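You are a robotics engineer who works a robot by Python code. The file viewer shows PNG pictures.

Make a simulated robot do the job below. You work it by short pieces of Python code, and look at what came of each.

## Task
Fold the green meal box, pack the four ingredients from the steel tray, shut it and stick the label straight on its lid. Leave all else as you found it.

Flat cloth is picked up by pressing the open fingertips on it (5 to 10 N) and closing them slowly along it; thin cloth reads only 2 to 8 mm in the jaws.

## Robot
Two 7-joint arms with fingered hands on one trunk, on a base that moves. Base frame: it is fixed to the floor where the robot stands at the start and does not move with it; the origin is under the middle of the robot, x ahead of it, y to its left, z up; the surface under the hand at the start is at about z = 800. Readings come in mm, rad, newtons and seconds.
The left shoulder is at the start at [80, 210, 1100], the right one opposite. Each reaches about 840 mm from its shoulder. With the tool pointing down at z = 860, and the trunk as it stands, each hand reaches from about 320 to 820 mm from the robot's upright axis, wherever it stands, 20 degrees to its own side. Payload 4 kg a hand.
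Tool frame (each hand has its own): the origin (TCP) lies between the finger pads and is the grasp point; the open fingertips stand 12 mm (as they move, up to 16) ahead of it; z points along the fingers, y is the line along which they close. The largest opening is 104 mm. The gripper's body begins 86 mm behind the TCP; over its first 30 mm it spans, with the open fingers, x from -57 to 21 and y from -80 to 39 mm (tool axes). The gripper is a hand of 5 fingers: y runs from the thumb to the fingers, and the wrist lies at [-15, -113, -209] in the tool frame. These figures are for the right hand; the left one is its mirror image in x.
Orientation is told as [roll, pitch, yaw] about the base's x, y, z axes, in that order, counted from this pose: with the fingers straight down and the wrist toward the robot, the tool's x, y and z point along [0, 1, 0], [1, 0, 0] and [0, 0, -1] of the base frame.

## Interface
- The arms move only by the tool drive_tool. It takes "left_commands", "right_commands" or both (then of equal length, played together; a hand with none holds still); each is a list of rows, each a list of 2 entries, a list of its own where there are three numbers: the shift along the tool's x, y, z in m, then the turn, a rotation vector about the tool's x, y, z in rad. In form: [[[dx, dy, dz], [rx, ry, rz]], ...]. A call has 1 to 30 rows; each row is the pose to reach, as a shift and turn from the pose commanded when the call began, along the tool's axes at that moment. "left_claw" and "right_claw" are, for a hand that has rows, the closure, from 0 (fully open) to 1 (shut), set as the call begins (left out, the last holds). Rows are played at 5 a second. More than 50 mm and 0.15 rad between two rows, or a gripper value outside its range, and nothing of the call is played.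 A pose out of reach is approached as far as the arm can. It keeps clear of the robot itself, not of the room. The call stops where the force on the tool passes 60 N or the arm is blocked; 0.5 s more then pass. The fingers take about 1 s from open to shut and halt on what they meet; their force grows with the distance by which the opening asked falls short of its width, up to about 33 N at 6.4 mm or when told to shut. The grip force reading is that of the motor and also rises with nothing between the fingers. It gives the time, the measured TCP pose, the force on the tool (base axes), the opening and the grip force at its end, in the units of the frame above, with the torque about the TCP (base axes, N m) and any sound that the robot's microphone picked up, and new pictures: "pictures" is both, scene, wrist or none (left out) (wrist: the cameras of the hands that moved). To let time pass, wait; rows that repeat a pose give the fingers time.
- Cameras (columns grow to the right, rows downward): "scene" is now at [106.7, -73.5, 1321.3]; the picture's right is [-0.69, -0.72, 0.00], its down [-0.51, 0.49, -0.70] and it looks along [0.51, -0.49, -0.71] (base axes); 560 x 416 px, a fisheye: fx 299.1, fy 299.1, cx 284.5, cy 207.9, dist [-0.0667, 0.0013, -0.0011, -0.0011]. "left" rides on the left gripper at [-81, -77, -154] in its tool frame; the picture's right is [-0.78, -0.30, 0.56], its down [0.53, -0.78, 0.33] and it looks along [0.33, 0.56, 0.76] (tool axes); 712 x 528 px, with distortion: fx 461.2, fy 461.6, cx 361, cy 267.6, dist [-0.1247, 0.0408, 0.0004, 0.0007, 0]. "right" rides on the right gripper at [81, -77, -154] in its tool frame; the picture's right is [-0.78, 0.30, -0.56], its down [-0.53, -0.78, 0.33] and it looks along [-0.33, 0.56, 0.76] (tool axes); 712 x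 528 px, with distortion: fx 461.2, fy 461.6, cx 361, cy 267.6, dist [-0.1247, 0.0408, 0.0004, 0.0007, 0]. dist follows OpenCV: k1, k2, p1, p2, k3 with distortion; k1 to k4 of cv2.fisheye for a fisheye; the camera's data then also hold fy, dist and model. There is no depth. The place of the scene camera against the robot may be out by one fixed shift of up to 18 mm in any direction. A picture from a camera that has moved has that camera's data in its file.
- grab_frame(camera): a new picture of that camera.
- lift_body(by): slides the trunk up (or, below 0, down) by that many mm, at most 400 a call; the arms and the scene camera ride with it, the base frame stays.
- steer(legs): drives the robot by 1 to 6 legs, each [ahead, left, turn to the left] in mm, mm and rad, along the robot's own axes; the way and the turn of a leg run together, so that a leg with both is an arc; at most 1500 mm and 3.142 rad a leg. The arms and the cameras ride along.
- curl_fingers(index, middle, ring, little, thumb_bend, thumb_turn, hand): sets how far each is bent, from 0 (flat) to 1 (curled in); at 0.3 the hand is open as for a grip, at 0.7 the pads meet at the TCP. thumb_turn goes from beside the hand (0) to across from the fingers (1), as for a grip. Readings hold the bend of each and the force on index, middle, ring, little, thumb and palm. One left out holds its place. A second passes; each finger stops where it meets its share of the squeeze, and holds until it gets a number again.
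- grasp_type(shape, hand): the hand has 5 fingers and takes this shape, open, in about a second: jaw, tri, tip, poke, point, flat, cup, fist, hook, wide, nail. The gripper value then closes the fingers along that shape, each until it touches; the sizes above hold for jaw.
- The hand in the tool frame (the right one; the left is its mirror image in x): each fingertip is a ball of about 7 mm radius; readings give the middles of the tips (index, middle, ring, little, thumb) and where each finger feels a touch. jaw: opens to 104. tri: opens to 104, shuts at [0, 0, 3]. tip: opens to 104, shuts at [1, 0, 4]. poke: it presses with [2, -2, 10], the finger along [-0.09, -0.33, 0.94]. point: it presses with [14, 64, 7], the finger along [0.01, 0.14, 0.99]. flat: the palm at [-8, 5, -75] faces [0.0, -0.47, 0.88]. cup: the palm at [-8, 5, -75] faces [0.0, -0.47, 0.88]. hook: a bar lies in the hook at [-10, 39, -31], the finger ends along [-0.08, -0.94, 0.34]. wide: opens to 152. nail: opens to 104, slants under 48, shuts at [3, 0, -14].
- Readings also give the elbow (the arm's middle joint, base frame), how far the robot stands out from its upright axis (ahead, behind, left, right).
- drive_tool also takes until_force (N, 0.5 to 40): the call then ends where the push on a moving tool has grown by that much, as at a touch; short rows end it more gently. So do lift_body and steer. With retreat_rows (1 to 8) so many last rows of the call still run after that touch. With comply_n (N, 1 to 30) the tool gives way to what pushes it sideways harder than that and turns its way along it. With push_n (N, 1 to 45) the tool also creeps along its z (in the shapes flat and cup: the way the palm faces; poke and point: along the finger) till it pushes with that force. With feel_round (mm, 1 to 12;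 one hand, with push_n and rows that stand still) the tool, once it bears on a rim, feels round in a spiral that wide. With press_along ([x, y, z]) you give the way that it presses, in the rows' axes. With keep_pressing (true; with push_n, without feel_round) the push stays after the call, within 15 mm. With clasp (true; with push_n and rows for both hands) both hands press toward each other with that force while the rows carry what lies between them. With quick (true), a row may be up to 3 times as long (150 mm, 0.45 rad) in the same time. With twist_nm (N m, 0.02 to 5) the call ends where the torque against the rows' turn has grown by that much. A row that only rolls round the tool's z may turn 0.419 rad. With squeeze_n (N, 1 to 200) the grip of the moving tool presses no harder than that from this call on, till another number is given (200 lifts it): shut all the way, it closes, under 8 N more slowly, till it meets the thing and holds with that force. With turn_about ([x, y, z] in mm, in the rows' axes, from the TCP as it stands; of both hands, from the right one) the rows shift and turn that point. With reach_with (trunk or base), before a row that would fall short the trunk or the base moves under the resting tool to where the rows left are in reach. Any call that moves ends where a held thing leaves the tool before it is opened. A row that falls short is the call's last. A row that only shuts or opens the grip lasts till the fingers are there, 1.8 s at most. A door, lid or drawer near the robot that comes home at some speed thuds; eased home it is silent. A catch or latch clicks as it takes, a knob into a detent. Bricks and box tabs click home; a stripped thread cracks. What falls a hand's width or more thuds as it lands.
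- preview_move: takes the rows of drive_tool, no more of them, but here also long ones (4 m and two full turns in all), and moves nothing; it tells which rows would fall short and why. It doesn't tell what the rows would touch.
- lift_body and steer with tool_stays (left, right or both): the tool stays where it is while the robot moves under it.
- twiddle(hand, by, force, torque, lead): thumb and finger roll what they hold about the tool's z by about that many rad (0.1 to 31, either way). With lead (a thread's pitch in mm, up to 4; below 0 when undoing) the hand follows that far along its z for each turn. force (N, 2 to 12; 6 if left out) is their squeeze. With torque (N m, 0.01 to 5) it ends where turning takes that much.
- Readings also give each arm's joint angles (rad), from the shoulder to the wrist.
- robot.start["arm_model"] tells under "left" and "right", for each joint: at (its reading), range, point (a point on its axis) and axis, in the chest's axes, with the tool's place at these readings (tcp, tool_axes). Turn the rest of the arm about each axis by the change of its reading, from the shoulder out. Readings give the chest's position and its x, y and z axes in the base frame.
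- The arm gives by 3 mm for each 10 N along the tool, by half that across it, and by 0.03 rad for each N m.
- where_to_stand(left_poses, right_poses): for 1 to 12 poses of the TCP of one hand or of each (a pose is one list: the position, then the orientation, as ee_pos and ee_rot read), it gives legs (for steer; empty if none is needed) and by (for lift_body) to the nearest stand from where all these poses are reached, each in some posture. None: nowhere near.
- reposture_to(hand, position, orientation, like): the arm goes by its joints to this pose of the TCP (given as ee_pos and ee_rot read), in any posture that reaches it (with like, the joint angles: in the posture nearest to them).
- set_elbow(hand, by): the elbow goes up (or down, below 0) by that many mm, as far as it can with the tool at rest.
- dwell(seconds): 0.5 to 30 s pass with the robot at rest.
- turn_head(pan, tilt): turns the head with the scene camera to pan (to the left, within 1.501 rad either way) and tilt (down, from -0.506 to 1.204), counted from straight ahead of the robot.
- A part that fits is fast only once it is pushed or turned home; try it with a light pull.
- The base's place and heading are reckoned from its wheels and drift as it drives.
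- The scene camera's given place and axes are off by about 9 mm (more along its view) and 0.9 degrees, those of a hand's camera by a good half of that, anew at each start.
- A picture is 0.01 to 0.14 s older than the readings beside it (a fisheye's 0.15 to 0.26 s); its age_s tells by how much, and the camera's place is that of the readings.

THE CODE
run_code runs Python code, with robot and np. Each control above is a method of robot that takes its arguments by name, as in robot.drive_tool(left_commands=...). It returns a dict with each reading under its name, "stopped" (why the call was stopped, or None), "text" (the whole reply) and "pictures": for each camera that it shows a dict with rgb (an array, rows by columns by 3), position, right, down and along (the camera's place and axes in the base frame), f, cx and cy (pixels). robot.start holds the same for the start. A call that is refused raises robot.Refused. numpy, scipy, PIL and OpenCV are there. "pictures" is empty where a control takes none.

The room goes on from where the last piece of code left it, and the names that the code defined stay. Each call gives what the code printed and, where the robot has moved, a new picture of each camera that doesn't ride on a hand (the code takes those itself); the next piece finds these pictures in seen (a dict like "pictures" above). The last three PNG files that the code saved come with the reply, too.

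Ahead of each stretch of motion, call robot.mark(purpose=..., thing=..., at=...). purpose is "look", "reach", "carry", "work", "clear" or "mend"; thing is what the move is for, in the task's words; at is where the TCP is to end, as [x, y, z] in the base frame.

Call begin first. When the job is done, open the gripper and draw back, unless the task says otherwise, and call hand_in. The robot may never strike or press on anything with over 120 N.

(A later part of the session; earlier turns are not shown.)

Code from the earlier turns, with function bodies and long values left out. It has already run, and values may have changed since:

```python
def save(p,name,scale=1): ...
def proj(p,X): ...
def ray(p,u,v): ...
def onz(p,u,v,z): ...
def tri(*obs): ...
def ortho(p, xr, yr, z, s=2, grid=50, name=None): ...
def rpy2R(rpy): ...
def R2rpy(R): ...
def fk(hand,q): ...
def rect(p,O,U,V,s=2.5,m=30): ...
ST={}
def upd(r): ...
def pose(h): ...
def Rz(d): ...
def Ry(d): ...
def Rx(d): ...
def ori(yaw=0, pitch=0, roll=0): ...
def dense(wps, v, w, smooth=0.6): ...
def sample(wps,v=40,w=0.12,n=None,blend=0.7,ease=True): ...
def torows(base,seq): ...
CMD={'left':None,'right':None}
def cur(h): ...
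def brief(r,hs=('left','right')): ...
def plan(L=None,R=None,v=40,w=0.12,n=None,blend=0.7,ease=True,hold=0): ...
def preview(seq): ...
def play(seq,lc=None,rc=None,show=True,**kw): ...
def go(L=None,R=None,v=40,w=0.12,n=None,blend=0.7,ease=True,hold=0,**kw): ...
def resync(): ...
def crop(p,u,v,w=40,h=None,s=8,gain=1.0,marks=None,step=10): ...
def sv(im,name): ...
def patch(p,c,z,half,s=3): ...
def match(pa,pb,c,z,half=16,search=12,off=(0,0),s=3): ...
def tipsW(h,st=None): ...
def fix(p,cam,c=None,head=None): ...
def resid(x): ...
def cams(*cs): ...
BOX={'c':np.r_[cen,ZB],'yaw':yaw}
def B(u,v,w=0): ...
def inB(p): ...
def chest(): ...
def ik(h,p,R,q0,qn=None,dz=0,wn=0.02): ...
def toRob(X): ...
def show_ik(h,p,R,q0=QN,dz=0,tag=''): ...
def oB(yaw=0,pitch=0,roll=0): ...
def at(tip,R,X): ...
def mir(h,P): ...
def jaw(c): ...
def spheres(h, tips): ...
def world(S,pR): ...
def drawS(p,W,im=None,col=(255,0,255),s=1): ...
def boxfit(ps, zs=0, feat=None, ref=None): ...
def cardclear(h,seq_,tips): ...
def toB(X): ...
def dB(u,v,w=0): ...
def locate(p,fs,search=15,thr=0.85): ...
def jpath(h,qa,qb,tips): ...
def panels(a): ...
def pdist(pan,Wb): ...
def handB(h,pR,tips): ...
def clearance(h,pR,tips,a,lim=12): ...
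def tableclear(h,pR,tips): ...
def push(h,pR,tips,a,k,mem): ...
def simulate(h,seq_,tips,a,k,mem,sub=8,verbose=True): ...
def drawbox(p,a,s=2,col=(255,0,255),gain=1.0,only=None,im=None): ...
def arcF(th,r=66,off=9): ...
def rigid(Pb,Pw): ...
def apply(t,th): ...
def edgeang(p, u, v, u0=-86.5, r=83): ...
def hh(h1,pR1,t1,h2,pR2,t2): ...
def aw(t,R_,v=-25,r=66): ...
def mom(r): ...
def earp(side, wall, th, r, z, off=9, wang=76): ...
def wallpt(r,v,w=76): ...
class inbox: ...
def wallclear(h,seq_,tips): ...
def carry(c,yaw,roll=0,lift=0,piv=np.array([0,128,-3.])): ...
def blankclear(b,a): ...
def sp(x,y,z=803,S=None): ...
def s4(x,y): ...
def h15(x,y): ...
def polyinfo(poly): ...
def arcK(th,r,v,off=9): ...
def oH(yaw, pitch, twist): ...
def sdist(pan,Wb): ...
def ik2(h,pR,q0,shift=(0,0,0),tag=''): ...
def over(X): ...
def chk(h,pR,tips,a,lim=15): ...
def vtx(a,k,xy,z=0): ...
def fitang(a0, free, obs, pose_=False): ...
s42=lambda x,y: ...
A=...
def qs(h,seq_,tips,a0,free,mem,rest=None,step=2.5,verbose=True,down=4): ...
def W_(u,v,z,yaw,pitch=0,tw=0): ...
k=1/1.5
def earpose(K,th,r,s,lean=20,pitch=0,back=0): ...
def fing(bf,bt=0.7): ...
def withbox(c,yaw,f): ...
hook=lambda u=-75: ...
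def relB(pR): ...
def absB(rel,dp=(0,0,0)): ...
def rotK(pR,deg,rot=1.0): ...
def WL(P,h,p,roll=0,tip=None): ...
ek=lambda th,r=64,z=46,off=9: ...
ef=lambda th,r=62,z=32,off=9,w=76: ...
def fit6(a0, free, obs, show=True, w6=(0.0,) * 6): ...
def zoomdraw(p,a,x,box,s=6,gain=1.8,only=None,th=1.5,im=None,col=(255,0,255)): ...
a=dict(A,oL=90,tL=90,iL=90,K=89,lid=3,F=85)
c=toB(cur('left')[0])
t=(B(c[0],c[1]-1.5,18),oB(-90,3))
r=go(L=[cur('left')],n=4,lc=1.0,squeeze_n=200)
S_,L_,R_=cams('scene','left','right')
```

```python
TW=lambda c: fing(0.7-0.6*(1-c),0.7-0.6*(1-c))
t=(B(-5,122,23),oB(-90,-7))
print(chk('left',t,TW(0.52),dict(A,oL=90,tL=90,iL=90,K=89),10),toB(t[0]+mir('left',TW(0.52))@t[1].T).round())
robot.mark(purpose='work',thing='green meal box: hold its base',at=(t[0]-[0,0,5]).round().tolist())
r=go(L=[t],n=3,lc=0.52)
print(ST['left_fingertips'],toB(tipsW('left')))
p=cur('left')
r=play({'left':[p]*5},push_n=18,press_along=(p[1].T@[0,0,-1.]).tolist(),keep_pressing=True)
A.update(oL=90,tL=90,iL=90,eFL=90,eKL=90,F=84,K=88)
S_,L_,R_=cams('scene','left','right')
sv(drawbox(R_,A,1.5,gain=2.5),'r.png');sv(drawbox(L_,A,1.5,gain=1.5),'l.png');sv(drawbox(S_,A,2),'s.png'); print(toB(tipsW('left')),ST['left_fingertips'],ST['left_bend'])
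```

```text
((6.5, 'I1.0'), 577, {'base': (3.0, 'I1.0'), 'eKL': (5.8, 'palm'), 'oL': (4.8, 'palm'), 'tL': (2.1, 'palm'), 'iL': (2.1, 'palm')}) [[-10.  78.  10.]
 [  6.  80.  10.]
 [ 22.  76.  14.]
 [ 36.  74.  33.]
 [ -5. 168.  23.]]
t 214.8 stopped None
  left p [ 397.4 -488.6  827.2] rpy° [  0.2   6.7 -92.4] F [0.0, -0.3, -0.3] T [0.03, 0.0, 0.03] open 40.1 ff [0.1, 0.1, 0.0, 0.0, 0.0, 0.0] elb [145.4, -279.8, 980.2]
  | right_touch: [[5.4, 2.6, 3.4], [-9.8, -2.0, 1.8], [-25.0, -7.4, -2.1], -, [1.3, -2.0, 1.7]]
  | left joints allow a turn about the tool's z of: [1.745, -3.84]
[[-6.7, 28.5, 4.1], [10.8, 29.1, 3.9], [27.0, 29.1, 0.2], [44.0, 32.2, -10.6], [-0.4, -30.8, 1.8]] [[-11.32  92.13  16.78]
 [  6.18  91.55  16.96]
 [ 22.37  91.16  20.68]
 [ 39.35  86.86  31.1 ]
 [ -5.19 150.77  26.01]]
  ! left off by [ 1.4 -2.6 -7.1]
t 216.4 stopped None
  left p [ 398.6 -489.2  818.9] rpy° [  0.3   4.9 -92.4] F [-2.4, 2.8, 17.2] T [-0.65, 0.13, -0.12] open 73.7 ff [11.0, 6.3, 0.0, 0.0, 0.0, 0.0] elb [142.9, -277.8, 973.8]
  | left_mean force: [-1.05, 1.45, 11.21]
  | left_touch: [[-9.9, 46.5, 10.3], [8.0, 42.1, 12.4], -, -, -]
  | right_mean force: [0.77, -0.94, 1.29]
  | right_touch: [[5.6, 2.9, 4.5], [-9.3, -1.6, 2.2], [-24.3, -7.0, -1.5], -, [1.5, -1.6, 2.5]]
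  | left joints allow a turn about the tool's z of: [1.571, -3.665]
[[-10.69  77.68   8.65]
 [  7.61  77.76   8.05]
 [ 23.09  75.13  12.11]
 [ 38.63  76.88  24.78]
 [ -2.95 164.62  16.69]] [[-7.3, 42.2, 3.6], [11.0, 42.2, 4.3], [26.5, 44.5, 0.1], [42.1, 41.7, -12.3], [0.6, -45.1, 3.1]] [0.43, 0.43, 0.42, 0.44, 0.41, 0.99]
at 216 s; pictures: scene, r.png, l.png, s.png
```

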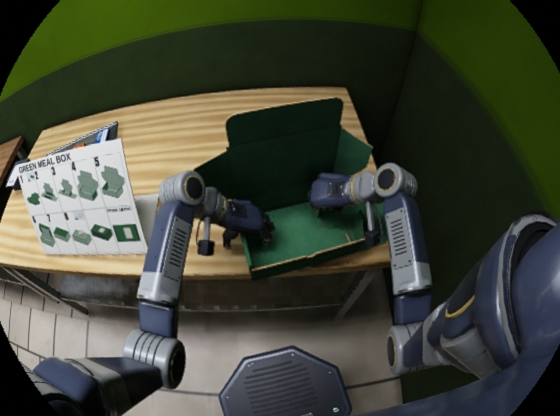

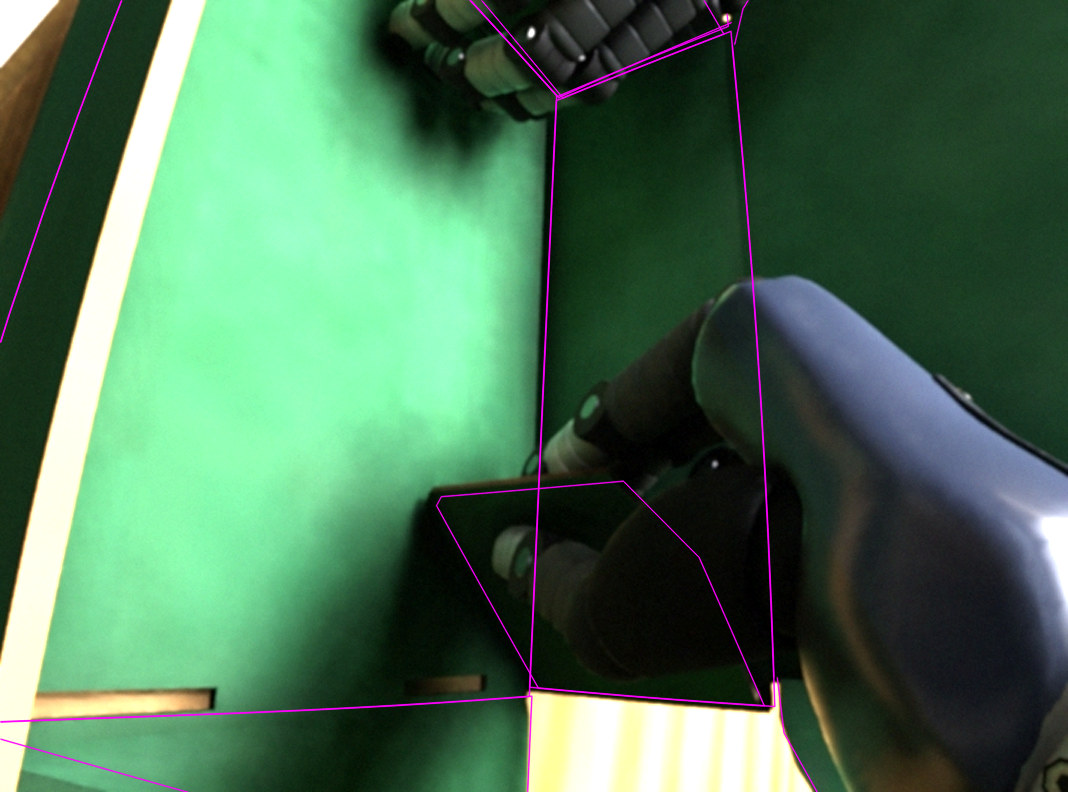

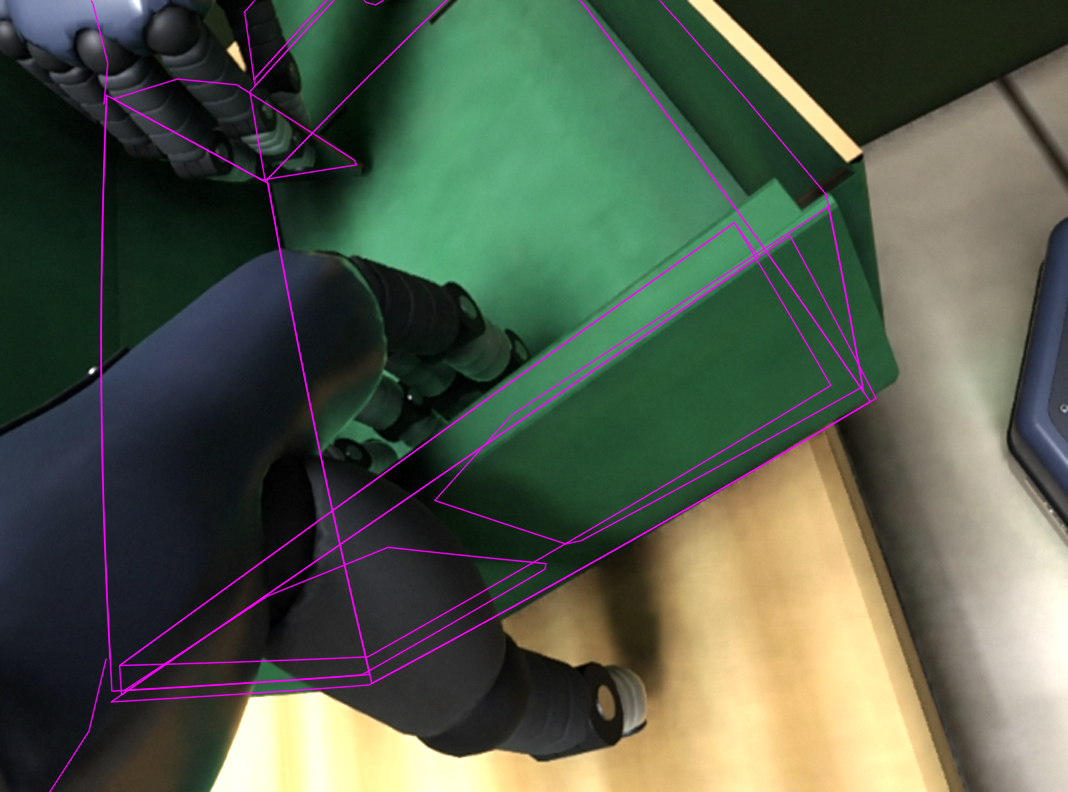

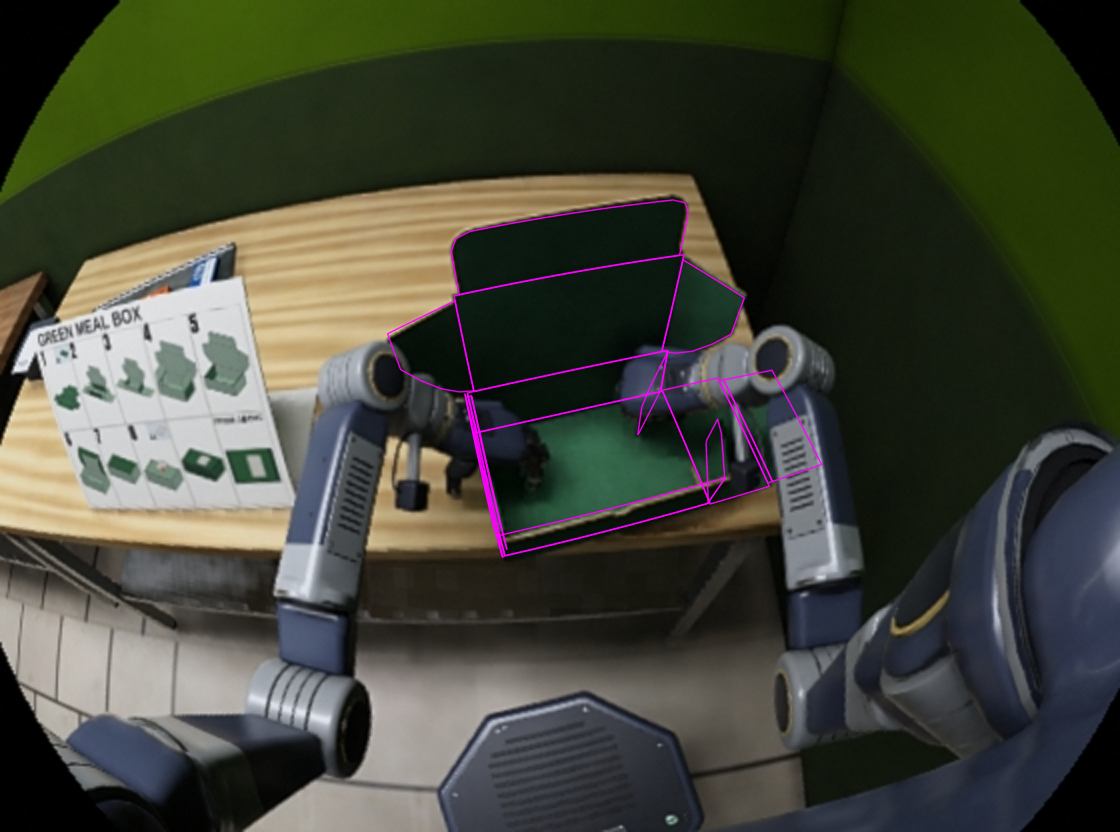

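```python
obs=[(L_,'oL',(-88,0),897*k,376*k),(L_,'oL',(-88,84),832*k,200*k),(L_,'F',(-83,125),855*k,159*k),(R_,'base',(-31,-121.5),216*k,700*k),(R_,'base',(86.5,-128),528*k,692*k),(R_,'base',(61,-121.5),486*k,683*k),(S_,'F',(-83,125),250.5,269),(S_,'F',(-83,-125),363.5,241)]
a=fitang(A,['F'],obs,pose_=True);print(BOX)
TR=fing([0.17,0.17,0.17,0.3],0.7);IR=TR[0]
def WR(P,h,p,roll=0,tip=None): return at(IR if tip is None else tip,oB(h,p,roll),B(*P))
pr=pose('right')
for b in (0.6,0.45,0.3,0.17): print(b,chk('right',pr,fing([b,b,b,max(b,0.3)],0.7),dict(A,eKR=130),10))
A2=dict(A,K=85,lid=3,dR=38,eKR=85,eFR=72,F=84)
lift=(pr[0]-pr[1][:,2]*45+dB(0,0,25),pr[1])
print(toB(lift[0]),toB(pr[0]+pr[1]@IR),toB(lift[0]+lift[1]@IR))
wd0=[lift,WR((20,-130,170),55,15),WR((35,-200,172),42,24),WR((72,-192,170),42,26)]
sq=sample([pr]+wd0,v=30,w=0.12)
for s in sq: print(chk('right',s,TR,A2,10))
wd1=[WR((72,-168,168),42,26),WR((54,-146,166),45,26),WR((44,-122,165),45,26),WR((46,-98,165),42,26),WR((56,-78,165),36,26)]
sq=sample([wd0[-1]]+wd1,v=15,w=0.12)
a=qs('right',[wd0[-1]]+sq,TR,A2,['lid','dR'],['lid','dR','tuck','dL'],rest={'dR':38})
```

```text
{'F': 84.4} [-3.52  0.46  1.35] res [ -0.8   0.5  -5.5  -1.9  -0.2  -0.3  -3.1 -10.8   0.   -2.3  -2.9  -7.5  -0.    0.6  -0.5  -2.8]
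{'c': array([ 393.32, -608.21,  803.  ]), 'yaw': np.float64(-1.1703097875048871)}
0.6 ((22.2, 'I1.0'), 290, {'K': (0.5, 'L0.9'), 'lid': (1.9, 'L0.7'), 'eKR': (-4.6, 'T1.0')})
0.45 ((22.8, 'I1.0'), 290, {'K': (-5.7, 'L1.0'), 'lid': (-1.5, 'L0.8'), 'eKR': (-4.6, 'T1.0')})
0.3 ((26.6, 'T1.0'), 290, {'K': (-8.0, 'L0.9'), 'lid': (-6.6, 'L0.9'), 'eKR': (-4.6, 'T1.0')})
0.17 ((26.6, 'T1.0'), 290, {'K': (-8.0, 'L0.9'), 'lid': (-6.6, 'L0.9'), 'eKR': (-4.6, 'T1.0')})
[ 23.75 -76.98 100.39] [61.05 -9.21 40.97] [ 44.54  -4.49 107.57]
((40.1, 'T1.0'), 290, {'K': (-5.0, 'R1.0'), 'lid': (-3.4, 'L1.0')})
((67.0, 'T1.0'), 290, {'K': (9.8, 'R1.0'), 'lid': (3.3, 'R1.0')})
((89.8, 'T1.0'), 282, {})
((102.4, 'T1.0'), 253, {})
((111.4, 'T1.0'), 217, {})
((120.5, 'T1.0'), 181, {})
((129.3, 'T1.0'), 144, {'dR': (-1.0, 'L0.6')})
((132.8, 'T1.0'), 112, {'dR': (-2.6, 'R1.0')})
((129.7, 'T1.0'), 86, {'dR': (-1.3, 'M1.0')})
((125.9, 'T1.0'), 69, {})
((122.6, 'T1.0'), 70, {})
((121.0, 'T1.0'), 75, {})
1 {'lid': -1, 'dR': 38} {} tab 120.4 wall 82 card 524.9
2 {'lid': 0, 'dR': 40} {'dR': (-0.0, 'I0.8')} tab 119.2 wall 94 card 511.7
3 {'lid': 2, 'dR': 49} {'dR': (-0.1, 'I0.7')} tab 118.1 wall 103 card 500.6
4 {'lid': 5, 'dR': 63} {'dR': (-0.2, 'I1.0')} tab 117.1 wall 110 card 490.4
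5 {'lid': 2, 'dR': 81} {'dR': (-0.3, 'I1.0')} tab 116.4 wall 121 card 479.3
6 {'lid': -2, 'dR': 95} {'dR': (-0.4, 'I1.0')} tab 116.1 wall 133 card 467.3
7 {'lid': -6, 'dR': 106} {'dR': (-0.4, 'I1.0')} tab 116.0 wall 149 card 454.7
8 {'lid': -10, 'dR': 115} {'dR': (-0.4, 'I1.0')} tab 116.0 wall 167 card 442.1
9 {'lid': -16, 'dR': 120} {'dR': (-0.5, 'M1.0')} tab 116.0 wall 187 card 429.9
10 {'lid': -17, 'dR': 124} {'dR': (-0.6, 'M1.0')} tab 116.0 wall 197 card 424.0
at 216 s; pictures: none, as the robot has not moved
```

```python
BOX['c']=np.array([394.5,-609.,803]);BOX['yaw']=-2.0
TJ=jaw(0.72)
lift=(pr[0]-pr[1][:,2]*50+dB(-4,0,18),pr[1])
preF=WR((72,-194,170),42,26)
wd0=[lift,(B(-12,-150,120),oB(55,18,0)),(B(-5,-225,128),oB(44,25)),preF]
sq=sample([pr]+wd0,v=32,w=0.12)
for s in sq: print(chk('right',s,TJ,A2,12))
for b in (0.5,0.35,0.17): print(b,chk('right',preF,fing([b,b,b,max(b,0.3)],0.7),A2,14))
wd1=[WR((72,-168,168),42,26),WR((54,-146,166),45,26),WR((44,-122,165),45,26),WR((45,-98,165),42,26),WR((53,-80,165),38,26)]
A3=dict(A2,dR=63,lid=-5)
out=[WR((15,-125,160),36,26),WR((-70,-230,90),20,28),WR((-118,-282,25),12,29),WR((-114,-284,-20),12,29)]
sq=sample([wd1[-1]]+out,v=36,w=0.12)
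for s in sq: print(chk('right',s,TR,A3,12))
up1=[WR((-68,-284,-20),12,29),WR((-64,-282,18),14,29),WR((-55,-260,68),22,28),WR((-45,-226,113),34,28),WR((-34,-184,140),52,30),WR((-28,-150,147),66,31),WR((-22,-104,142),78,33)]
sq=sample([out[-1]]+up1,v=20,w=0.1)
a=qs('right',[out[-1]]+sq,TR,A3,['oR','tR','iR'],['oR','tR','iR'])
q=np.array(ST['right_joint angles'])
for s in wd0+wd1[-1:]+out+up1: q=ik2('right',s,q)
```

```text
((40.4, 'I1.0'), 290, {'K': (10.3, 'L1.0'), 'lid': (10.4, 'L0.9'), 'eKR': (8.2, 'T0.6')})
((69.6, 'I1.0'), 290, {})
((89.3, 'T1.0'), 277, {})
((95.1, 'T1.0'), 247, {})
((99.0, 'T1.0'), 214, {})
((103.0, 'T1.0'), 182, {})
((106.6, 'T1.0'), 150, {'dR': (7.4, 'L0.5')})
((109.1, 'T1.0'), 118, {'dR': (9.5, 'R0.6')})
((111.4, 'T1.0'), 91, {})
((113.7, 'T1.0'), 76, {})
((114.8, 'T1.0'), 73, {})
0.5 ((121.0, 'T1.0'), 73, {})
0.35 ((121.0, 'T1.0'), 73, {})
0.17 ((121.0, 'T1.0'), 73, {})
((114.5, 'T1.0'), 176, {'dR': (-5.8, 'L1.0')})
((109.8, 'T1.0'), 150, {'dR': (-6.1, 'R1.0')})
((97.4, 'T1.0'), 129, {})
((80.5, 'T1.0'), 112, {})
((63.6, 'T1.0'), 96, {})
((46.9, 'T1.0'), 80, {})
((36.4, 'T1.0'), 67, {})
((42.8, 'T1.0'), 55, {})
((36.6, 'I1.0'), 46, {})
((30.5, 'I1.0'), 42, {})
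((31.0, 'I1.0'), 41, {})
1 {'oR': 0, 'tR': 0, 'iR': 0} {} tab 29.0 wall 43 card 654.4
2 {'oR': 0, 'tR': 0, 'iR': 0} {'iR': (0.4, 'M0.9')} tab 25.1 wall 47 card 650.4
3 {'oR': 3, 'tR': 2, 'iR': 2} {'iR': (-0.1, 'M0.6')} tab 21.9 wall 49 card 648.4
4 {'oR': 7, 'tR': 4, 'iR': 4} {'iR': (-0.1, 'I0.7')} tab 20.8 wall 48 card 650.2
5 {'oR': 12, 'tR': 7, 'iR': 6} {'iR': (-0.1, 'I0.6')} tab 27.4 wall 45 card 647.0
6 {'oR': 17, 'tR': 9, 'iR': 8} {'iR': (-0.1, 'I0.6')} tab 39.2 wall 42 card 639.3
7 {'oR': 21, 'tR': 12, 'iR': 11} {'iR': (-0.2, 'I0.6')} tab 44.5 wall 40 card 630.7
8 {'oR': 26, 'tR': 14, 'iR': 13} {'iR': (-0.2, 'I0.6')} tab 45.7 wall 38 card 620.1
9 {'oR': 31, 'tR': 15, 'iR': 14} {'iR': (-0.2, 'I0.8')} tab 51.2 wall 36 card 607.2
10 {'oR': 38, 'tR': 16, 'iR': 14} {'iR': (-0.2, 'I1.0')} tab 60.7 wall 35 card 594.2
11 {'oR': 43, 'tR': 17, 'iR': 15} {'iR': (-0.3, 'I1.0')} tab 68.4 wall 34 card 580.6
12 {'oR': 48, 'tR': 18, 'iR': 16} {'iR': (-0.3, 'I1.0')} tab 74.8 wall 33 card 566.9
13 {'oR': 52, 'tR': 20, 'iR': 18} {'iR': (-0.3, 'I1.0')} tab 82.2 wall 34 card 553.7
14 {'oR': 57, 'tR': 21, 'iR': 19} {'iR': (-0.3, 'I1.0')} tab 87.2 wall 37 card 540.1
15 {'oR': 62, 'tR': 21, 'iR': 19} {'iR': (-0.3, 'I1.0')} tab 89.7 wall 44 card 526.2
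16 {'oR': 67, 'tR': 22, 'iR': 19} {'iR': (-0.3, 'I1.0')} tab 90.9 wall 53 card 511.2
17 {'oR': 75, 'tR': 21, 'iR': 19} {'iR': (-0.3, 'I1.0')} tab 89.1 wall 68 card 492.0
18 {'oR': 83, 'tR': 21, 'iR': 18} {'iR': (-0.2, 'I1.0')} tab 86.2 wall 85 card 472.1
19 {'oR': 87, 'tR': 21, 'iR': 18} {'iR': (-0.3, 'M1.0')} tab 84.7 wall 95 card 462.4
 right err 0.0 0.0 q [ 1.08  0.22 -0.8   1.82  0.79 -1.47 -1.41] elb [  86. -261.  959.] wr [ 349. -318. 1094.]
 right err 0.0 0.0 q [ 1.19  0.4  -0.59  1.57  1.2  -1.71 -1.27] elb [ 102. -308.  972.] wr [ 339. -453. 1087.]
 right err 0.0 0.0 q [ 1.27  0.45 -0.48  1.43  1.3  -1.66 -1.33] elb [  99. -323.  977.] wr [ 305. -521. 1073.]
 right err 0.0 0.0 q [ 1.2   0.54 -0.47  1.3   1.33 -1.58 -1.33] elb [ 117. -344.  989.] wr [ 332. -537. 1072.]
 right err 0.0 0.0 q [ 1.18  0.16 -0.52  1.74  1.12 -1.48 -1.17] elb [  78. -243.  956.] wr [ 302. -410. 1067.]
 right err 0.0 0.0 q [ 1.3   0.14 -0.43  1.74  1.15 -1.63 -1.26] elb [  73. -235.  955.] wr [ 257. -447. 1062.]
 right err 0.0 0.0 q [ 1.56  0.03 -0.19  1.58  1.14 -1.71 -1.6 ] elb [  71. -198.  954.] wr [ 129. -492.  983.]
 right err 0.0 0.0 q [ 1.68  0.07 -0.09  1.3   1.12 -1.69 -1.85] elb [  73. -211.  954.] wr [  66. -509.  914.]
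 right err 0.0 0.0 q [ 1.67  0.11 -0.1   1.11  1.12 -1.6  -1.98] elb [  72. -223.  954.] wr [  70. -511.  869.]
 right err 0.0 0.0 q [ 1.56  0.12 -0.16  1.09  1.18 -1.47 -1.91] elb [  72. -227.  954.] wr [ 116. -512.  869.]
 right err 0.0 0.0 q [ 1.56  0.12 -0.17  1.23  1.17 -1.54 -1.8 ] elb [  72. -226.  954.] wr [ 123. -518.  907.]
 right err 0.0 0.0 q [ 1.52  0.16 -0.21  1.36  1.16 -1.66 -1.67] elb [  72. -239.  955.] wr [ 148. -530.  961.]
 right err 0.0 0.0 q [ 1.45  0.25 -0.26  1.41  1.21 -1.79 -1.58] elb [  77. -267.  959.] wr [ 187. -543. 1006.]
 right err 0.0 0.0 q [ 1.31  0.41 -0.33  1.28  1.31 -1.91 -1.6 ] elb [  95. -311.  972.] wr [ 257. -559. 1024.]
 right err 0.0 0.0 q [ 1.18  0.52 -0.39  1.15  1.37 -1.97 -1.66] elb [ 118. -337.  986.] wr [ 321. -555. 1027.]
 right err 0.0 0.0 q [ 1.04  0.58 -0.44  1.03  1.42 -1.99 -1.74] elb [ 143. -343.  994.] wr [ 381. -525. 1012.]
at 216 s; pictures: none, as the robot has not moved
```

```python
CMD['right']=None
wd0=[lift,(B(-16,-150,120),oB(55,18,0)),(B(-10,-226,128),oB(44,25)),preF]
sq=plan(R=wd0,v=32,w=0.12);sq['right']=[cur('right')]*2+sq['right'];preview(sq)
robot.mark(purpose='reach',thing='green meal box: right lid flap',at=preF[0].round().tolist())
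r=play(sq,rc=0.72)
r=upd(robot.curl_fingers(index=0.17,middle=0.17,ring=0.17,little=0.3,thumb_bend=0.7,hand='right'));brief(r)
S_,L_,R_=cams('scene','left','right')
sv(drawbox(R_,A2,1.5,gain=1.5),'r.png');sv(drawbox(L_,A2,1.5,gain=1.5),'l.png');sv(drawbox(S_,A2,2),'s.png'); print(toB(tipsW('right')),ST['right_fingertips'],ST['right_bend'])
```

```text
every row is in reach
right fingertips at the last pose, as now bent (base frame): [[417.0, -844.0, 932.0], [423.0, -859.0, 932.0], [430.0, -875.0, 934.0], [437.0, -889.0, 946.0], [409.0, -854.0, 930.0]]
  ! right off by [-2.3 -1.6 -2.6]
t 220.3 stopped None
  right p [ 413.  -854.5  931.6] rpy° [  0.1 -26.3  40. ] F [0.8, 0.0, 0.8] T [0.01, 0.01, -0.01] open 27.4 ff [0.0, 0.0, 0.0, 0.0, 0.1, 0.0] elb [65.3, -793.8, 986.8]
  | left_touch: [[-10.8, 47.3, 11.1], [8.2, 42.6, 12.6], -, -, -]
  | right joints allow a turn about the tool's z of: [2.793, -2.094]
t 221.6 stopped None
  left p [ 398.2 -490.1  818.2] rpy° [  0.6   5.  -92.4] F [-2.0, 3.3, 17.6] T [-0.7, -0.1, -0.1] open 74.7 ff [0.3, 17.0, 0.0, 0.0, 0.1, 0.0] elb [146.5, -281.1, 976.0]
  right p [ 412.8 -854.4  931.2] rpy° [ -0.1 -26.2  40. ] F [-0.8, 0.4, -0.1] T [0.03, 0.02, 0.0] open 69.1 ff [0.0, 0.0, 0.0, 0.0, 0.1, 0.0] elb [65.3, -793.8, 986.8]
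  | left_mean force: [-2.47, 3.62, 18.13]
  | left_touch: [-, [8.0, 44.4, 12.5], -, -, -]
  | right_mean force: [-0.05, -0.06, -0.07]
[[  70.02 -195.92  166.22]
 [  87.5  -204.55  164.45]
 [  94.93 -221.53  168.62]
 [  85.14 -248.63  168.4 ]
 [  21.67 -246.73  122.6 ]] [[7.3, 74.8, -5.6], [-10.8, 80.5, -0.8], [-28.4, 77.1, -7.1], [-42.0, 54.2, -18.1], [1.9, -7.2, 2.7]] [0.18, 0.17, 0.17, 0.33, 0.72, 1.0]
at 222 s; pictures: scene, r.png, l.png, s.png
```

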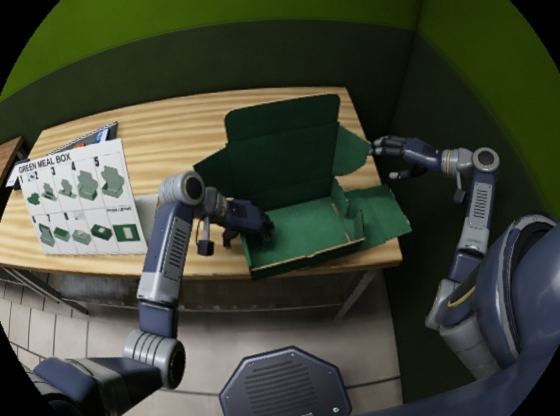

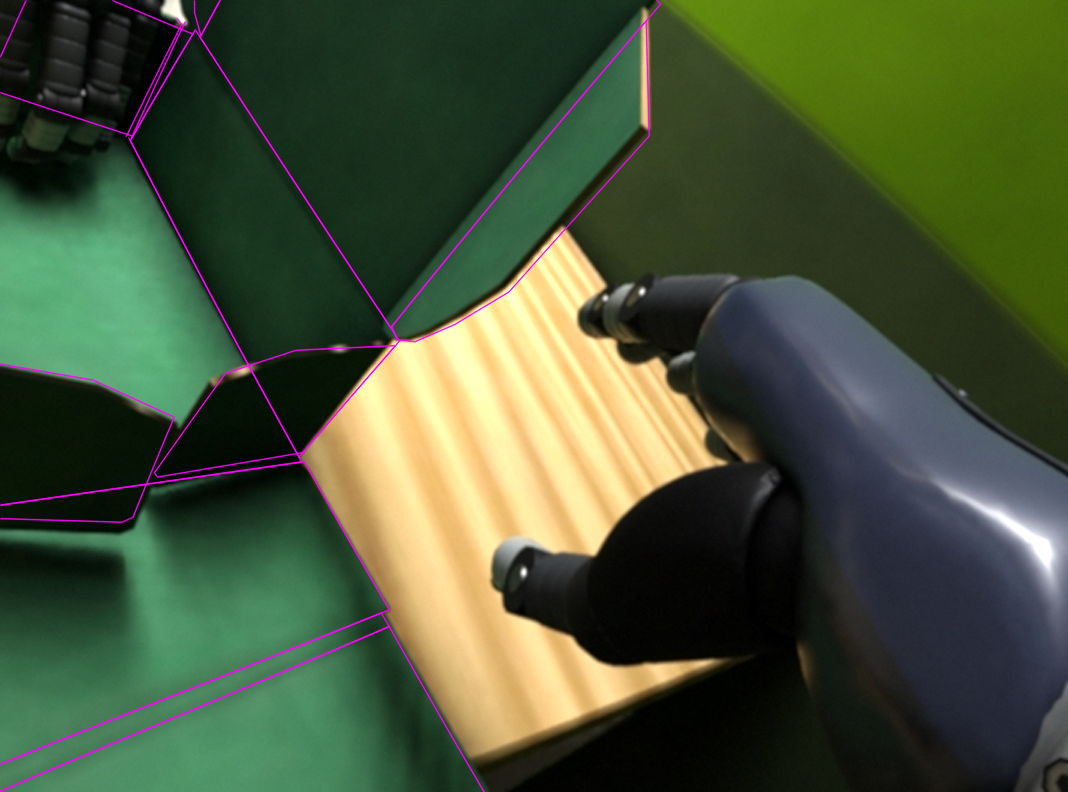

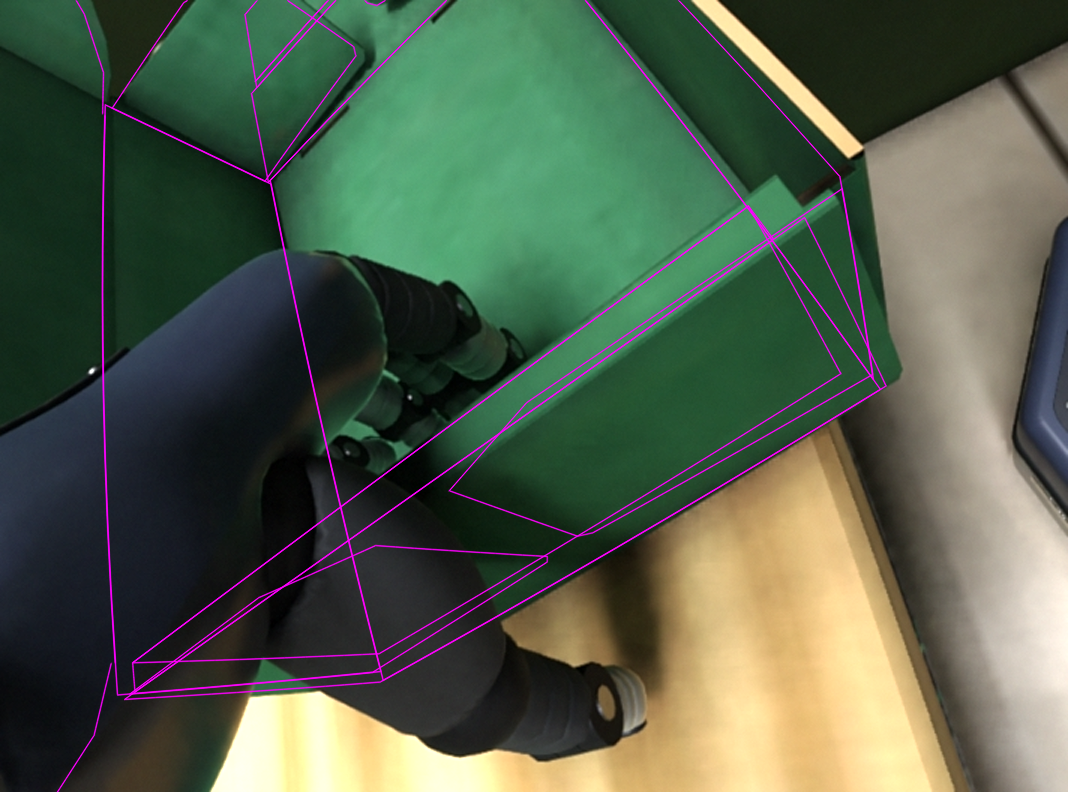

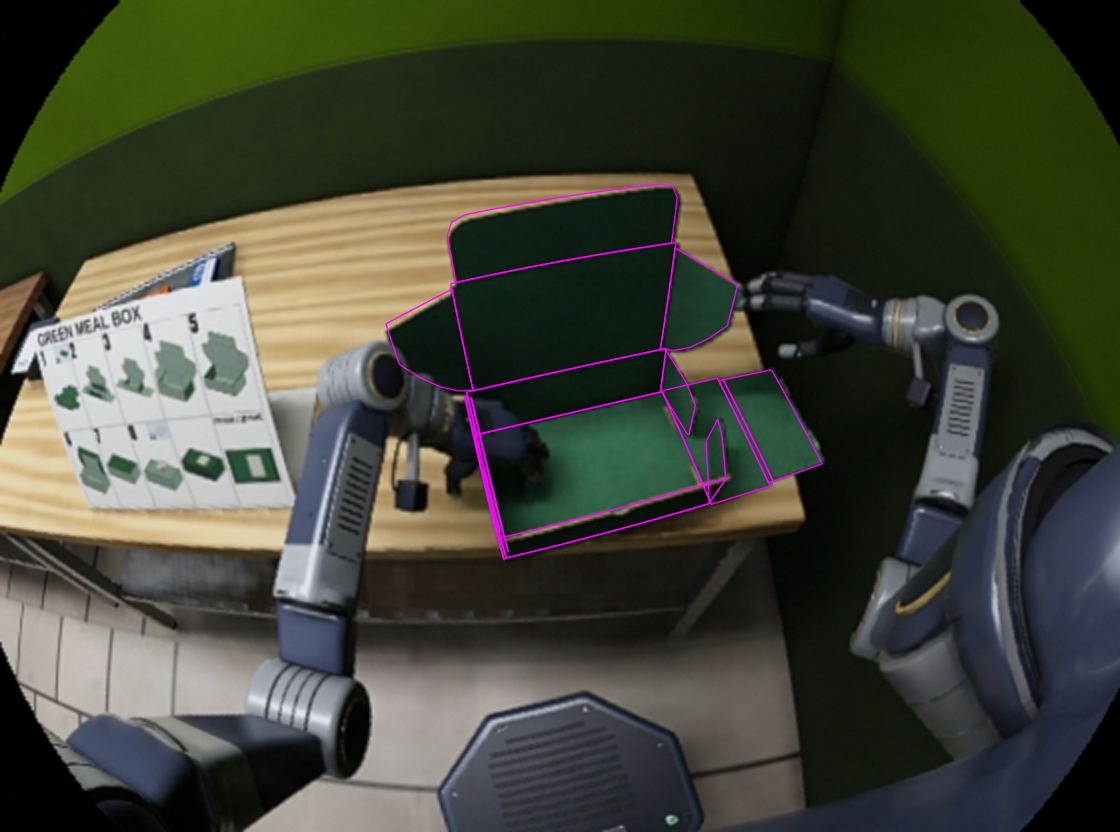

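```python
CMD['right']=None
TR=np.array(ST['right_fingertips']);IR=TR[0]
A2.update(lid=4,K=85.5)
wd1=[WR((70,-168,168),42,26),WR((52,-146,166),45,26),WR((42,-122,165),45,26),WR((43,-98,165),42,26),WR((51,-80,165),38,26)]
sq=plan(R=wd1,v=16,w=0.12)
a=qs('right',[cur('right')]+sq['right'],TR,A2,['lid','dR'],['lid','dR','tuck','dL'],rest={'dR':38},verbose=False);print(a)
robot.mark(purpose='work',thing='green meal box: right lid flap',at=wd1[-1][0].round().tolist())
r=play(sq);brief(r,('left',))
S_,L_,R_=cams('scene','left','right')
sv(drawbox(R_,a,1.5,gain=1.5),'r.png');sv(drawbox(S_,a,2),'s.png'); print(toB(tipsW('right')),ST['right_fingertips'],ST['right_bend'])
```

```text
{'F': 84, 'eFR': 72, 'dR': np.float64(124.71617813588156), 'K': 85.5, 'lid': np.float64(-16.781240450131854), 'eKR': 85, 'eKL': 90, 'eFL': 90, 'oL': 90, 'tL': 90, 'iL': 90}
t 223.9 stopped None
  right p [ 395.1 -734.4  932.4] rpy° [  0.  -25.9  35.8] F [-1.5, -1.1, 0.2] T [0.02, -0.03, -0.06] open 72.3 ff [0.0, 1.6, 0.0, 0.0, 0.0, 0.0] elb [27.8, -683.5, 956.2]
  | left_touch: [[-9.7, 47.1, 10.4], [8.0, 43.8, 12.1], -, -, -]
  | right_touch: [-, [-5.1, 89.0, 4.1], -, -, -]
  | right joints allow a turn about the tool's z of: [2.443, -2.793]
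t 223.9 stopped None
  left p [ 398.2 -489.9  818.3] rpy° [  0.6   4.9 -92.2] F [-2.2, 3.5, 17.6] T [-0.73, -0.03, -0.09] open 75.3 ff [1.1, 16.2, 0.0, 0.0, 0.1, 0.1] elb [146.5, -281.1, 976.0]
  | left_touch: [[-9.7, 47.1, 10.4], [8.0, 43.8, 12.1], -, -, -]
  | right_touch: [-, [-5.1, 89.0, 4.1], -, -, -]
  | right joints allow a turn about the tool's z of: [2.443, -2.793]
[[  52.97  -78.06  169.1 ]
 [  69.2   -87.49  166.96]
 [  74.84 -107.54  170.27]
 [  63.13 -133.46  169.62]
 [  -0.37 -127.05  123.83]] [[7.9, 77.5, -6.5], [-9.5, 82.9, -1.5], [-28.8, 77.3, -7.9], [-42.1, 54.4, -18.3], [1.9, -7.2, 2.7]] [0.16, 0.16, 0.17, 0.32, 0.72, 1.0]
at 224 s; pictures: scene, r.png, s.png
```

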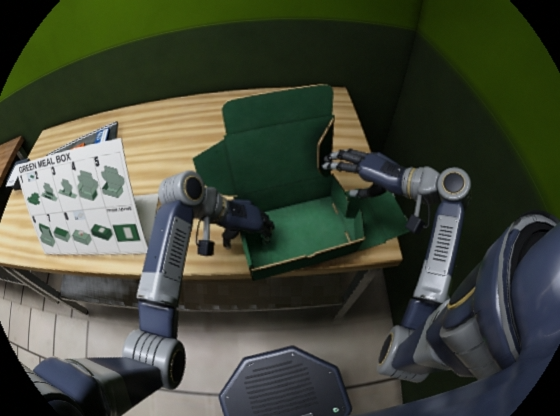

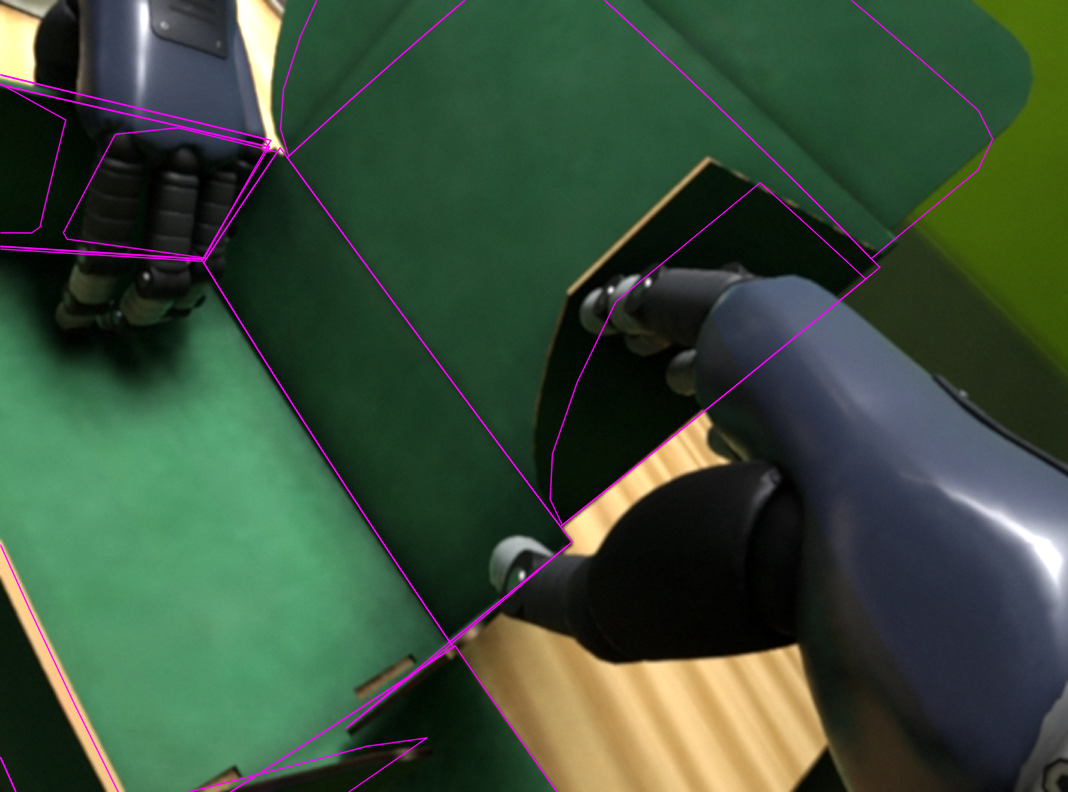

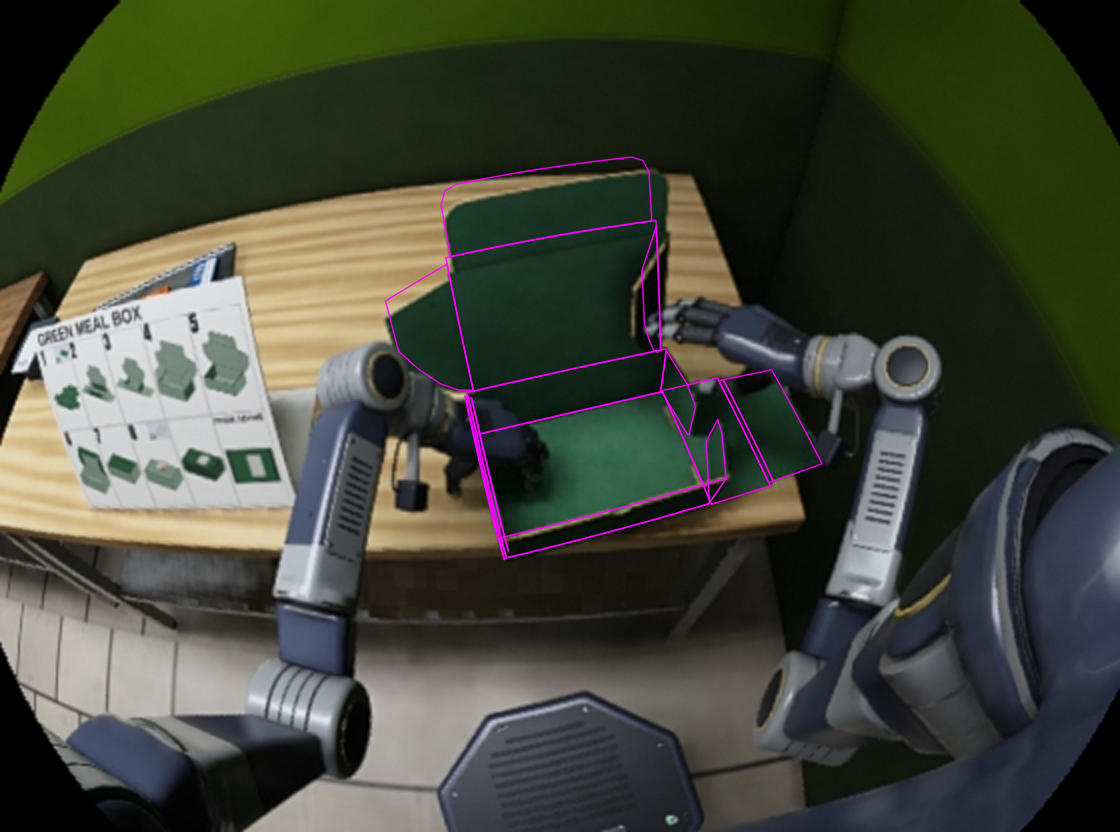

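```python
A3=dict(A2,dR=68,lid=-2)
efR=lambda th,r=62,z=32,off=9,w=84: earp(-1,-1,th,r,z,off,wang=w)
we0=[WR((0,-115,158),42,22),WR((-38,-178,110),55,10),WR((-44,-176,42),62,4)]
we1=[WR(efR(90,r=43),68,2),WR(efR(120,r=44),75,2),WR(efR(145,r=50),82,2),WR(efR(166,r=56,off=8.5),88,2)]
sq=plan(R=we0,v=32,w=0.12,blend=0.5)
for s in sq['right']: print(chk('right',s,TR,A3,12))
sq2=sample([we0[-1]]+we1,v=18,w=0.1,blend=0.5)
a=qs('right',[we0[-1]]+sq2,TR,A3,['eFR','eKR'],['eFR','eKR'],rest={'eFR':72,'eKR':85},down=8);print(chk('right',sq2[-1],TR,a,20),hh('left',pose('left'),TW(0.52),'right',sq2[-1],TR))
preview(plan(R=we0+we1,v=32,w=0.12))
```

```text
((117.1, 'T1.0'), 178, {'dR': (-4.7, 'L1.0')})
((116.2, 'T1.0'), 155, {'dR': (-1.2, 'R0.8')})
((111.0, 'T1.0'), 131, {'dR': (7.0, 'R1.0')})
((100.1, 'T1.0'), 107, {})
((89.1, 'T1.0'), 86, {})
((68.7, 'T1.0'), 79, {})
((38.9, 'T1.0'), 85, {})
((24.0, 'T1.0'), 88, {})
1 {'eFR': 72, 'eKR': 85} {} tab 22.5 wall 98 card 531.9
2 {'eFR': 75, 'eKR': 85} {'eFR': (-0.0, 'M1.0')} tab 19.4 wall 117 card 513.6
3 {'eFR': 94, 'eKR': 85} {'eFR': (-0.1, 'I1.0')} tab 17.1 wall 136 card 495.1
4 {'eFR': 117, 'eKR': 85} {'eFR': (-0.2, 'I1.0')} tab 16.8 wall 153 card 476.4
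5 {'eFR': 137, 'eKR': 85} {'eFR': (-0.2, 'I1.0')} tab 16.8 wall 171 card 458.8
6 {'eFR': 157, 'eKR': 85} {'eFR': (-0.3, 'I1.0')} tab 16.8 wall 188 card 443.5
7 {'eFR': 166, 'eKR': 85} {'eFR': (-0.3, 'I1.0')} tab 16.8 wall 196 card 436.7
((16.8, 'T1.0'), 196, {'F': (13.3, 'I1.0'), 'eFR': (-0.3, 'I1.0'), 'oR': (13.3, 'T1.0')}) (123.9, 'M0.6', 'R1.0')
every row is in reach
right fingertips at the last pose, as now bent (base frame): [[325.0, -676.0, 839.0], [347.0, -679.0, 830.0], [362.0, -678.0, 840.0], [374.0, -702.0, 849.0], [326.0, -761.0, 826.0]]
at 225 s; pictures: scene
```

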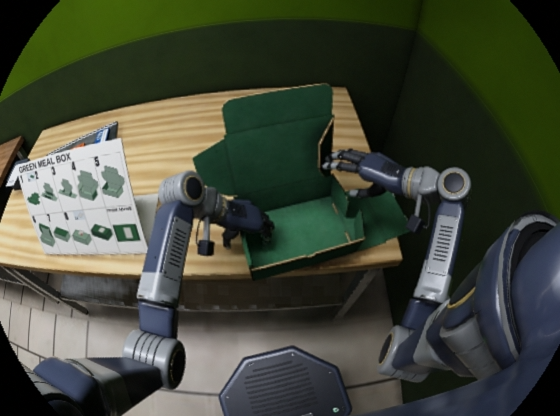

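```python
robot.mark(purpose='reach',thing='green meal box: right front ear',at=we0[-1][0].round().tolist())
r=go(R=we0,v=32,w=0.12,blend=0.5)
if max(ST['right_finger forces'])<1.5:
    robot.mark(purpose='work',thing='green meal box: right front ear',at=we1[-1][0].round().tolist())
    r=go(R=we1,v=18,w=0.1,blend=0.5);brief(r,('left',))
S_,L_,R_=cams('scene','left','right')
a=dict(A3,eFR=166)
sv(drawbox(R_,a,1.5,gain=1.5),'r.png');sv(drawbox(S_,a,2),'s.png'); print(toB(tipsW('right')),ST['right_fingertips'],ST['right_bend'])
```

```text
! right off by [-1.   0.7  2.8]
t 227.3 stopped None
  right p [ 312.6 -850.6  837. ] rpy° [-0.1 -4.1 60.2] F [-0.2, 1.1, -1.3] T [0.0, -0.02, 0.01] open 68.6 ff [0.0, 0.0, 0.0, 0.0, 0.0, 0.0] elb [44.6, -770.3, 976.1]
  | left_touch: [[-10.0, 47.1, 10.6], [8.2, 44.3, 13.2], -, -, -]
  | right joints allow a turn about the tool's z of: [3.142, -2.094]
  ! right off by [0.9 1.5 3.5]
t 229.1 stopped None
  right p [ 326.9 -752.7  830.3] rpy° [ 0.1 -1.7 86. ] F [0.2, 0.6, -0.3] T [0.02, 0.03, -0.06] open 76.9 ff [0.4, 0.0, 0.1, 0.1, 0.1, 0.1] elb [59.3, -764.1, 973.3]
  | left_touch: [-, [7.7, 43.5, 12.0], -, -, -]
  | right_touch: [[15.0, 89.1, -8.6], -, -, -, -]
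  | right joints allow a turn about the tool's z of: [3.142, -2.094]
t 229.1 stopped None
  left p [ 398.7 -490.1  818. ] rpy° [  0.6   4.9 -92.2] F [-1.6, 2.7, 16.9] T [-0.66, -0.05, -0.03] open 74.5 ff [0.1, 16.4, 0.0, 0.1, 0.0, 0.0] elb [143.5, -279.1, 973.7]
  | left_touch: [-, [7.7, 43.5, 12.0], -, -, -]
  | right_touch: [[15.0, 89.1, -8.6], -, -, -, -]
  | right joints allow a turn about the tool's z of: [3.142, -2.094]
[[ -69.48  -64.     39.38]
 [ -48.62  -65.26   30.34]
 [ -30.99  -70.76   36.39]
 [ -17.42  -92.09   48.07]
 [ -64.69 -153.02   24.39]] [[9.8, 82.0, -9.7], [-11.1, 81.2, -0.7], [-28.9, 76.5, -6.9], [-43.2, 56.0, -19.2], [1.9, -7.2, 2.7]] [0.12, 0.17, 0.17, 0.31, 0.76, 1.0]
at 229 s; pictures: scene, r.png, s.png
```

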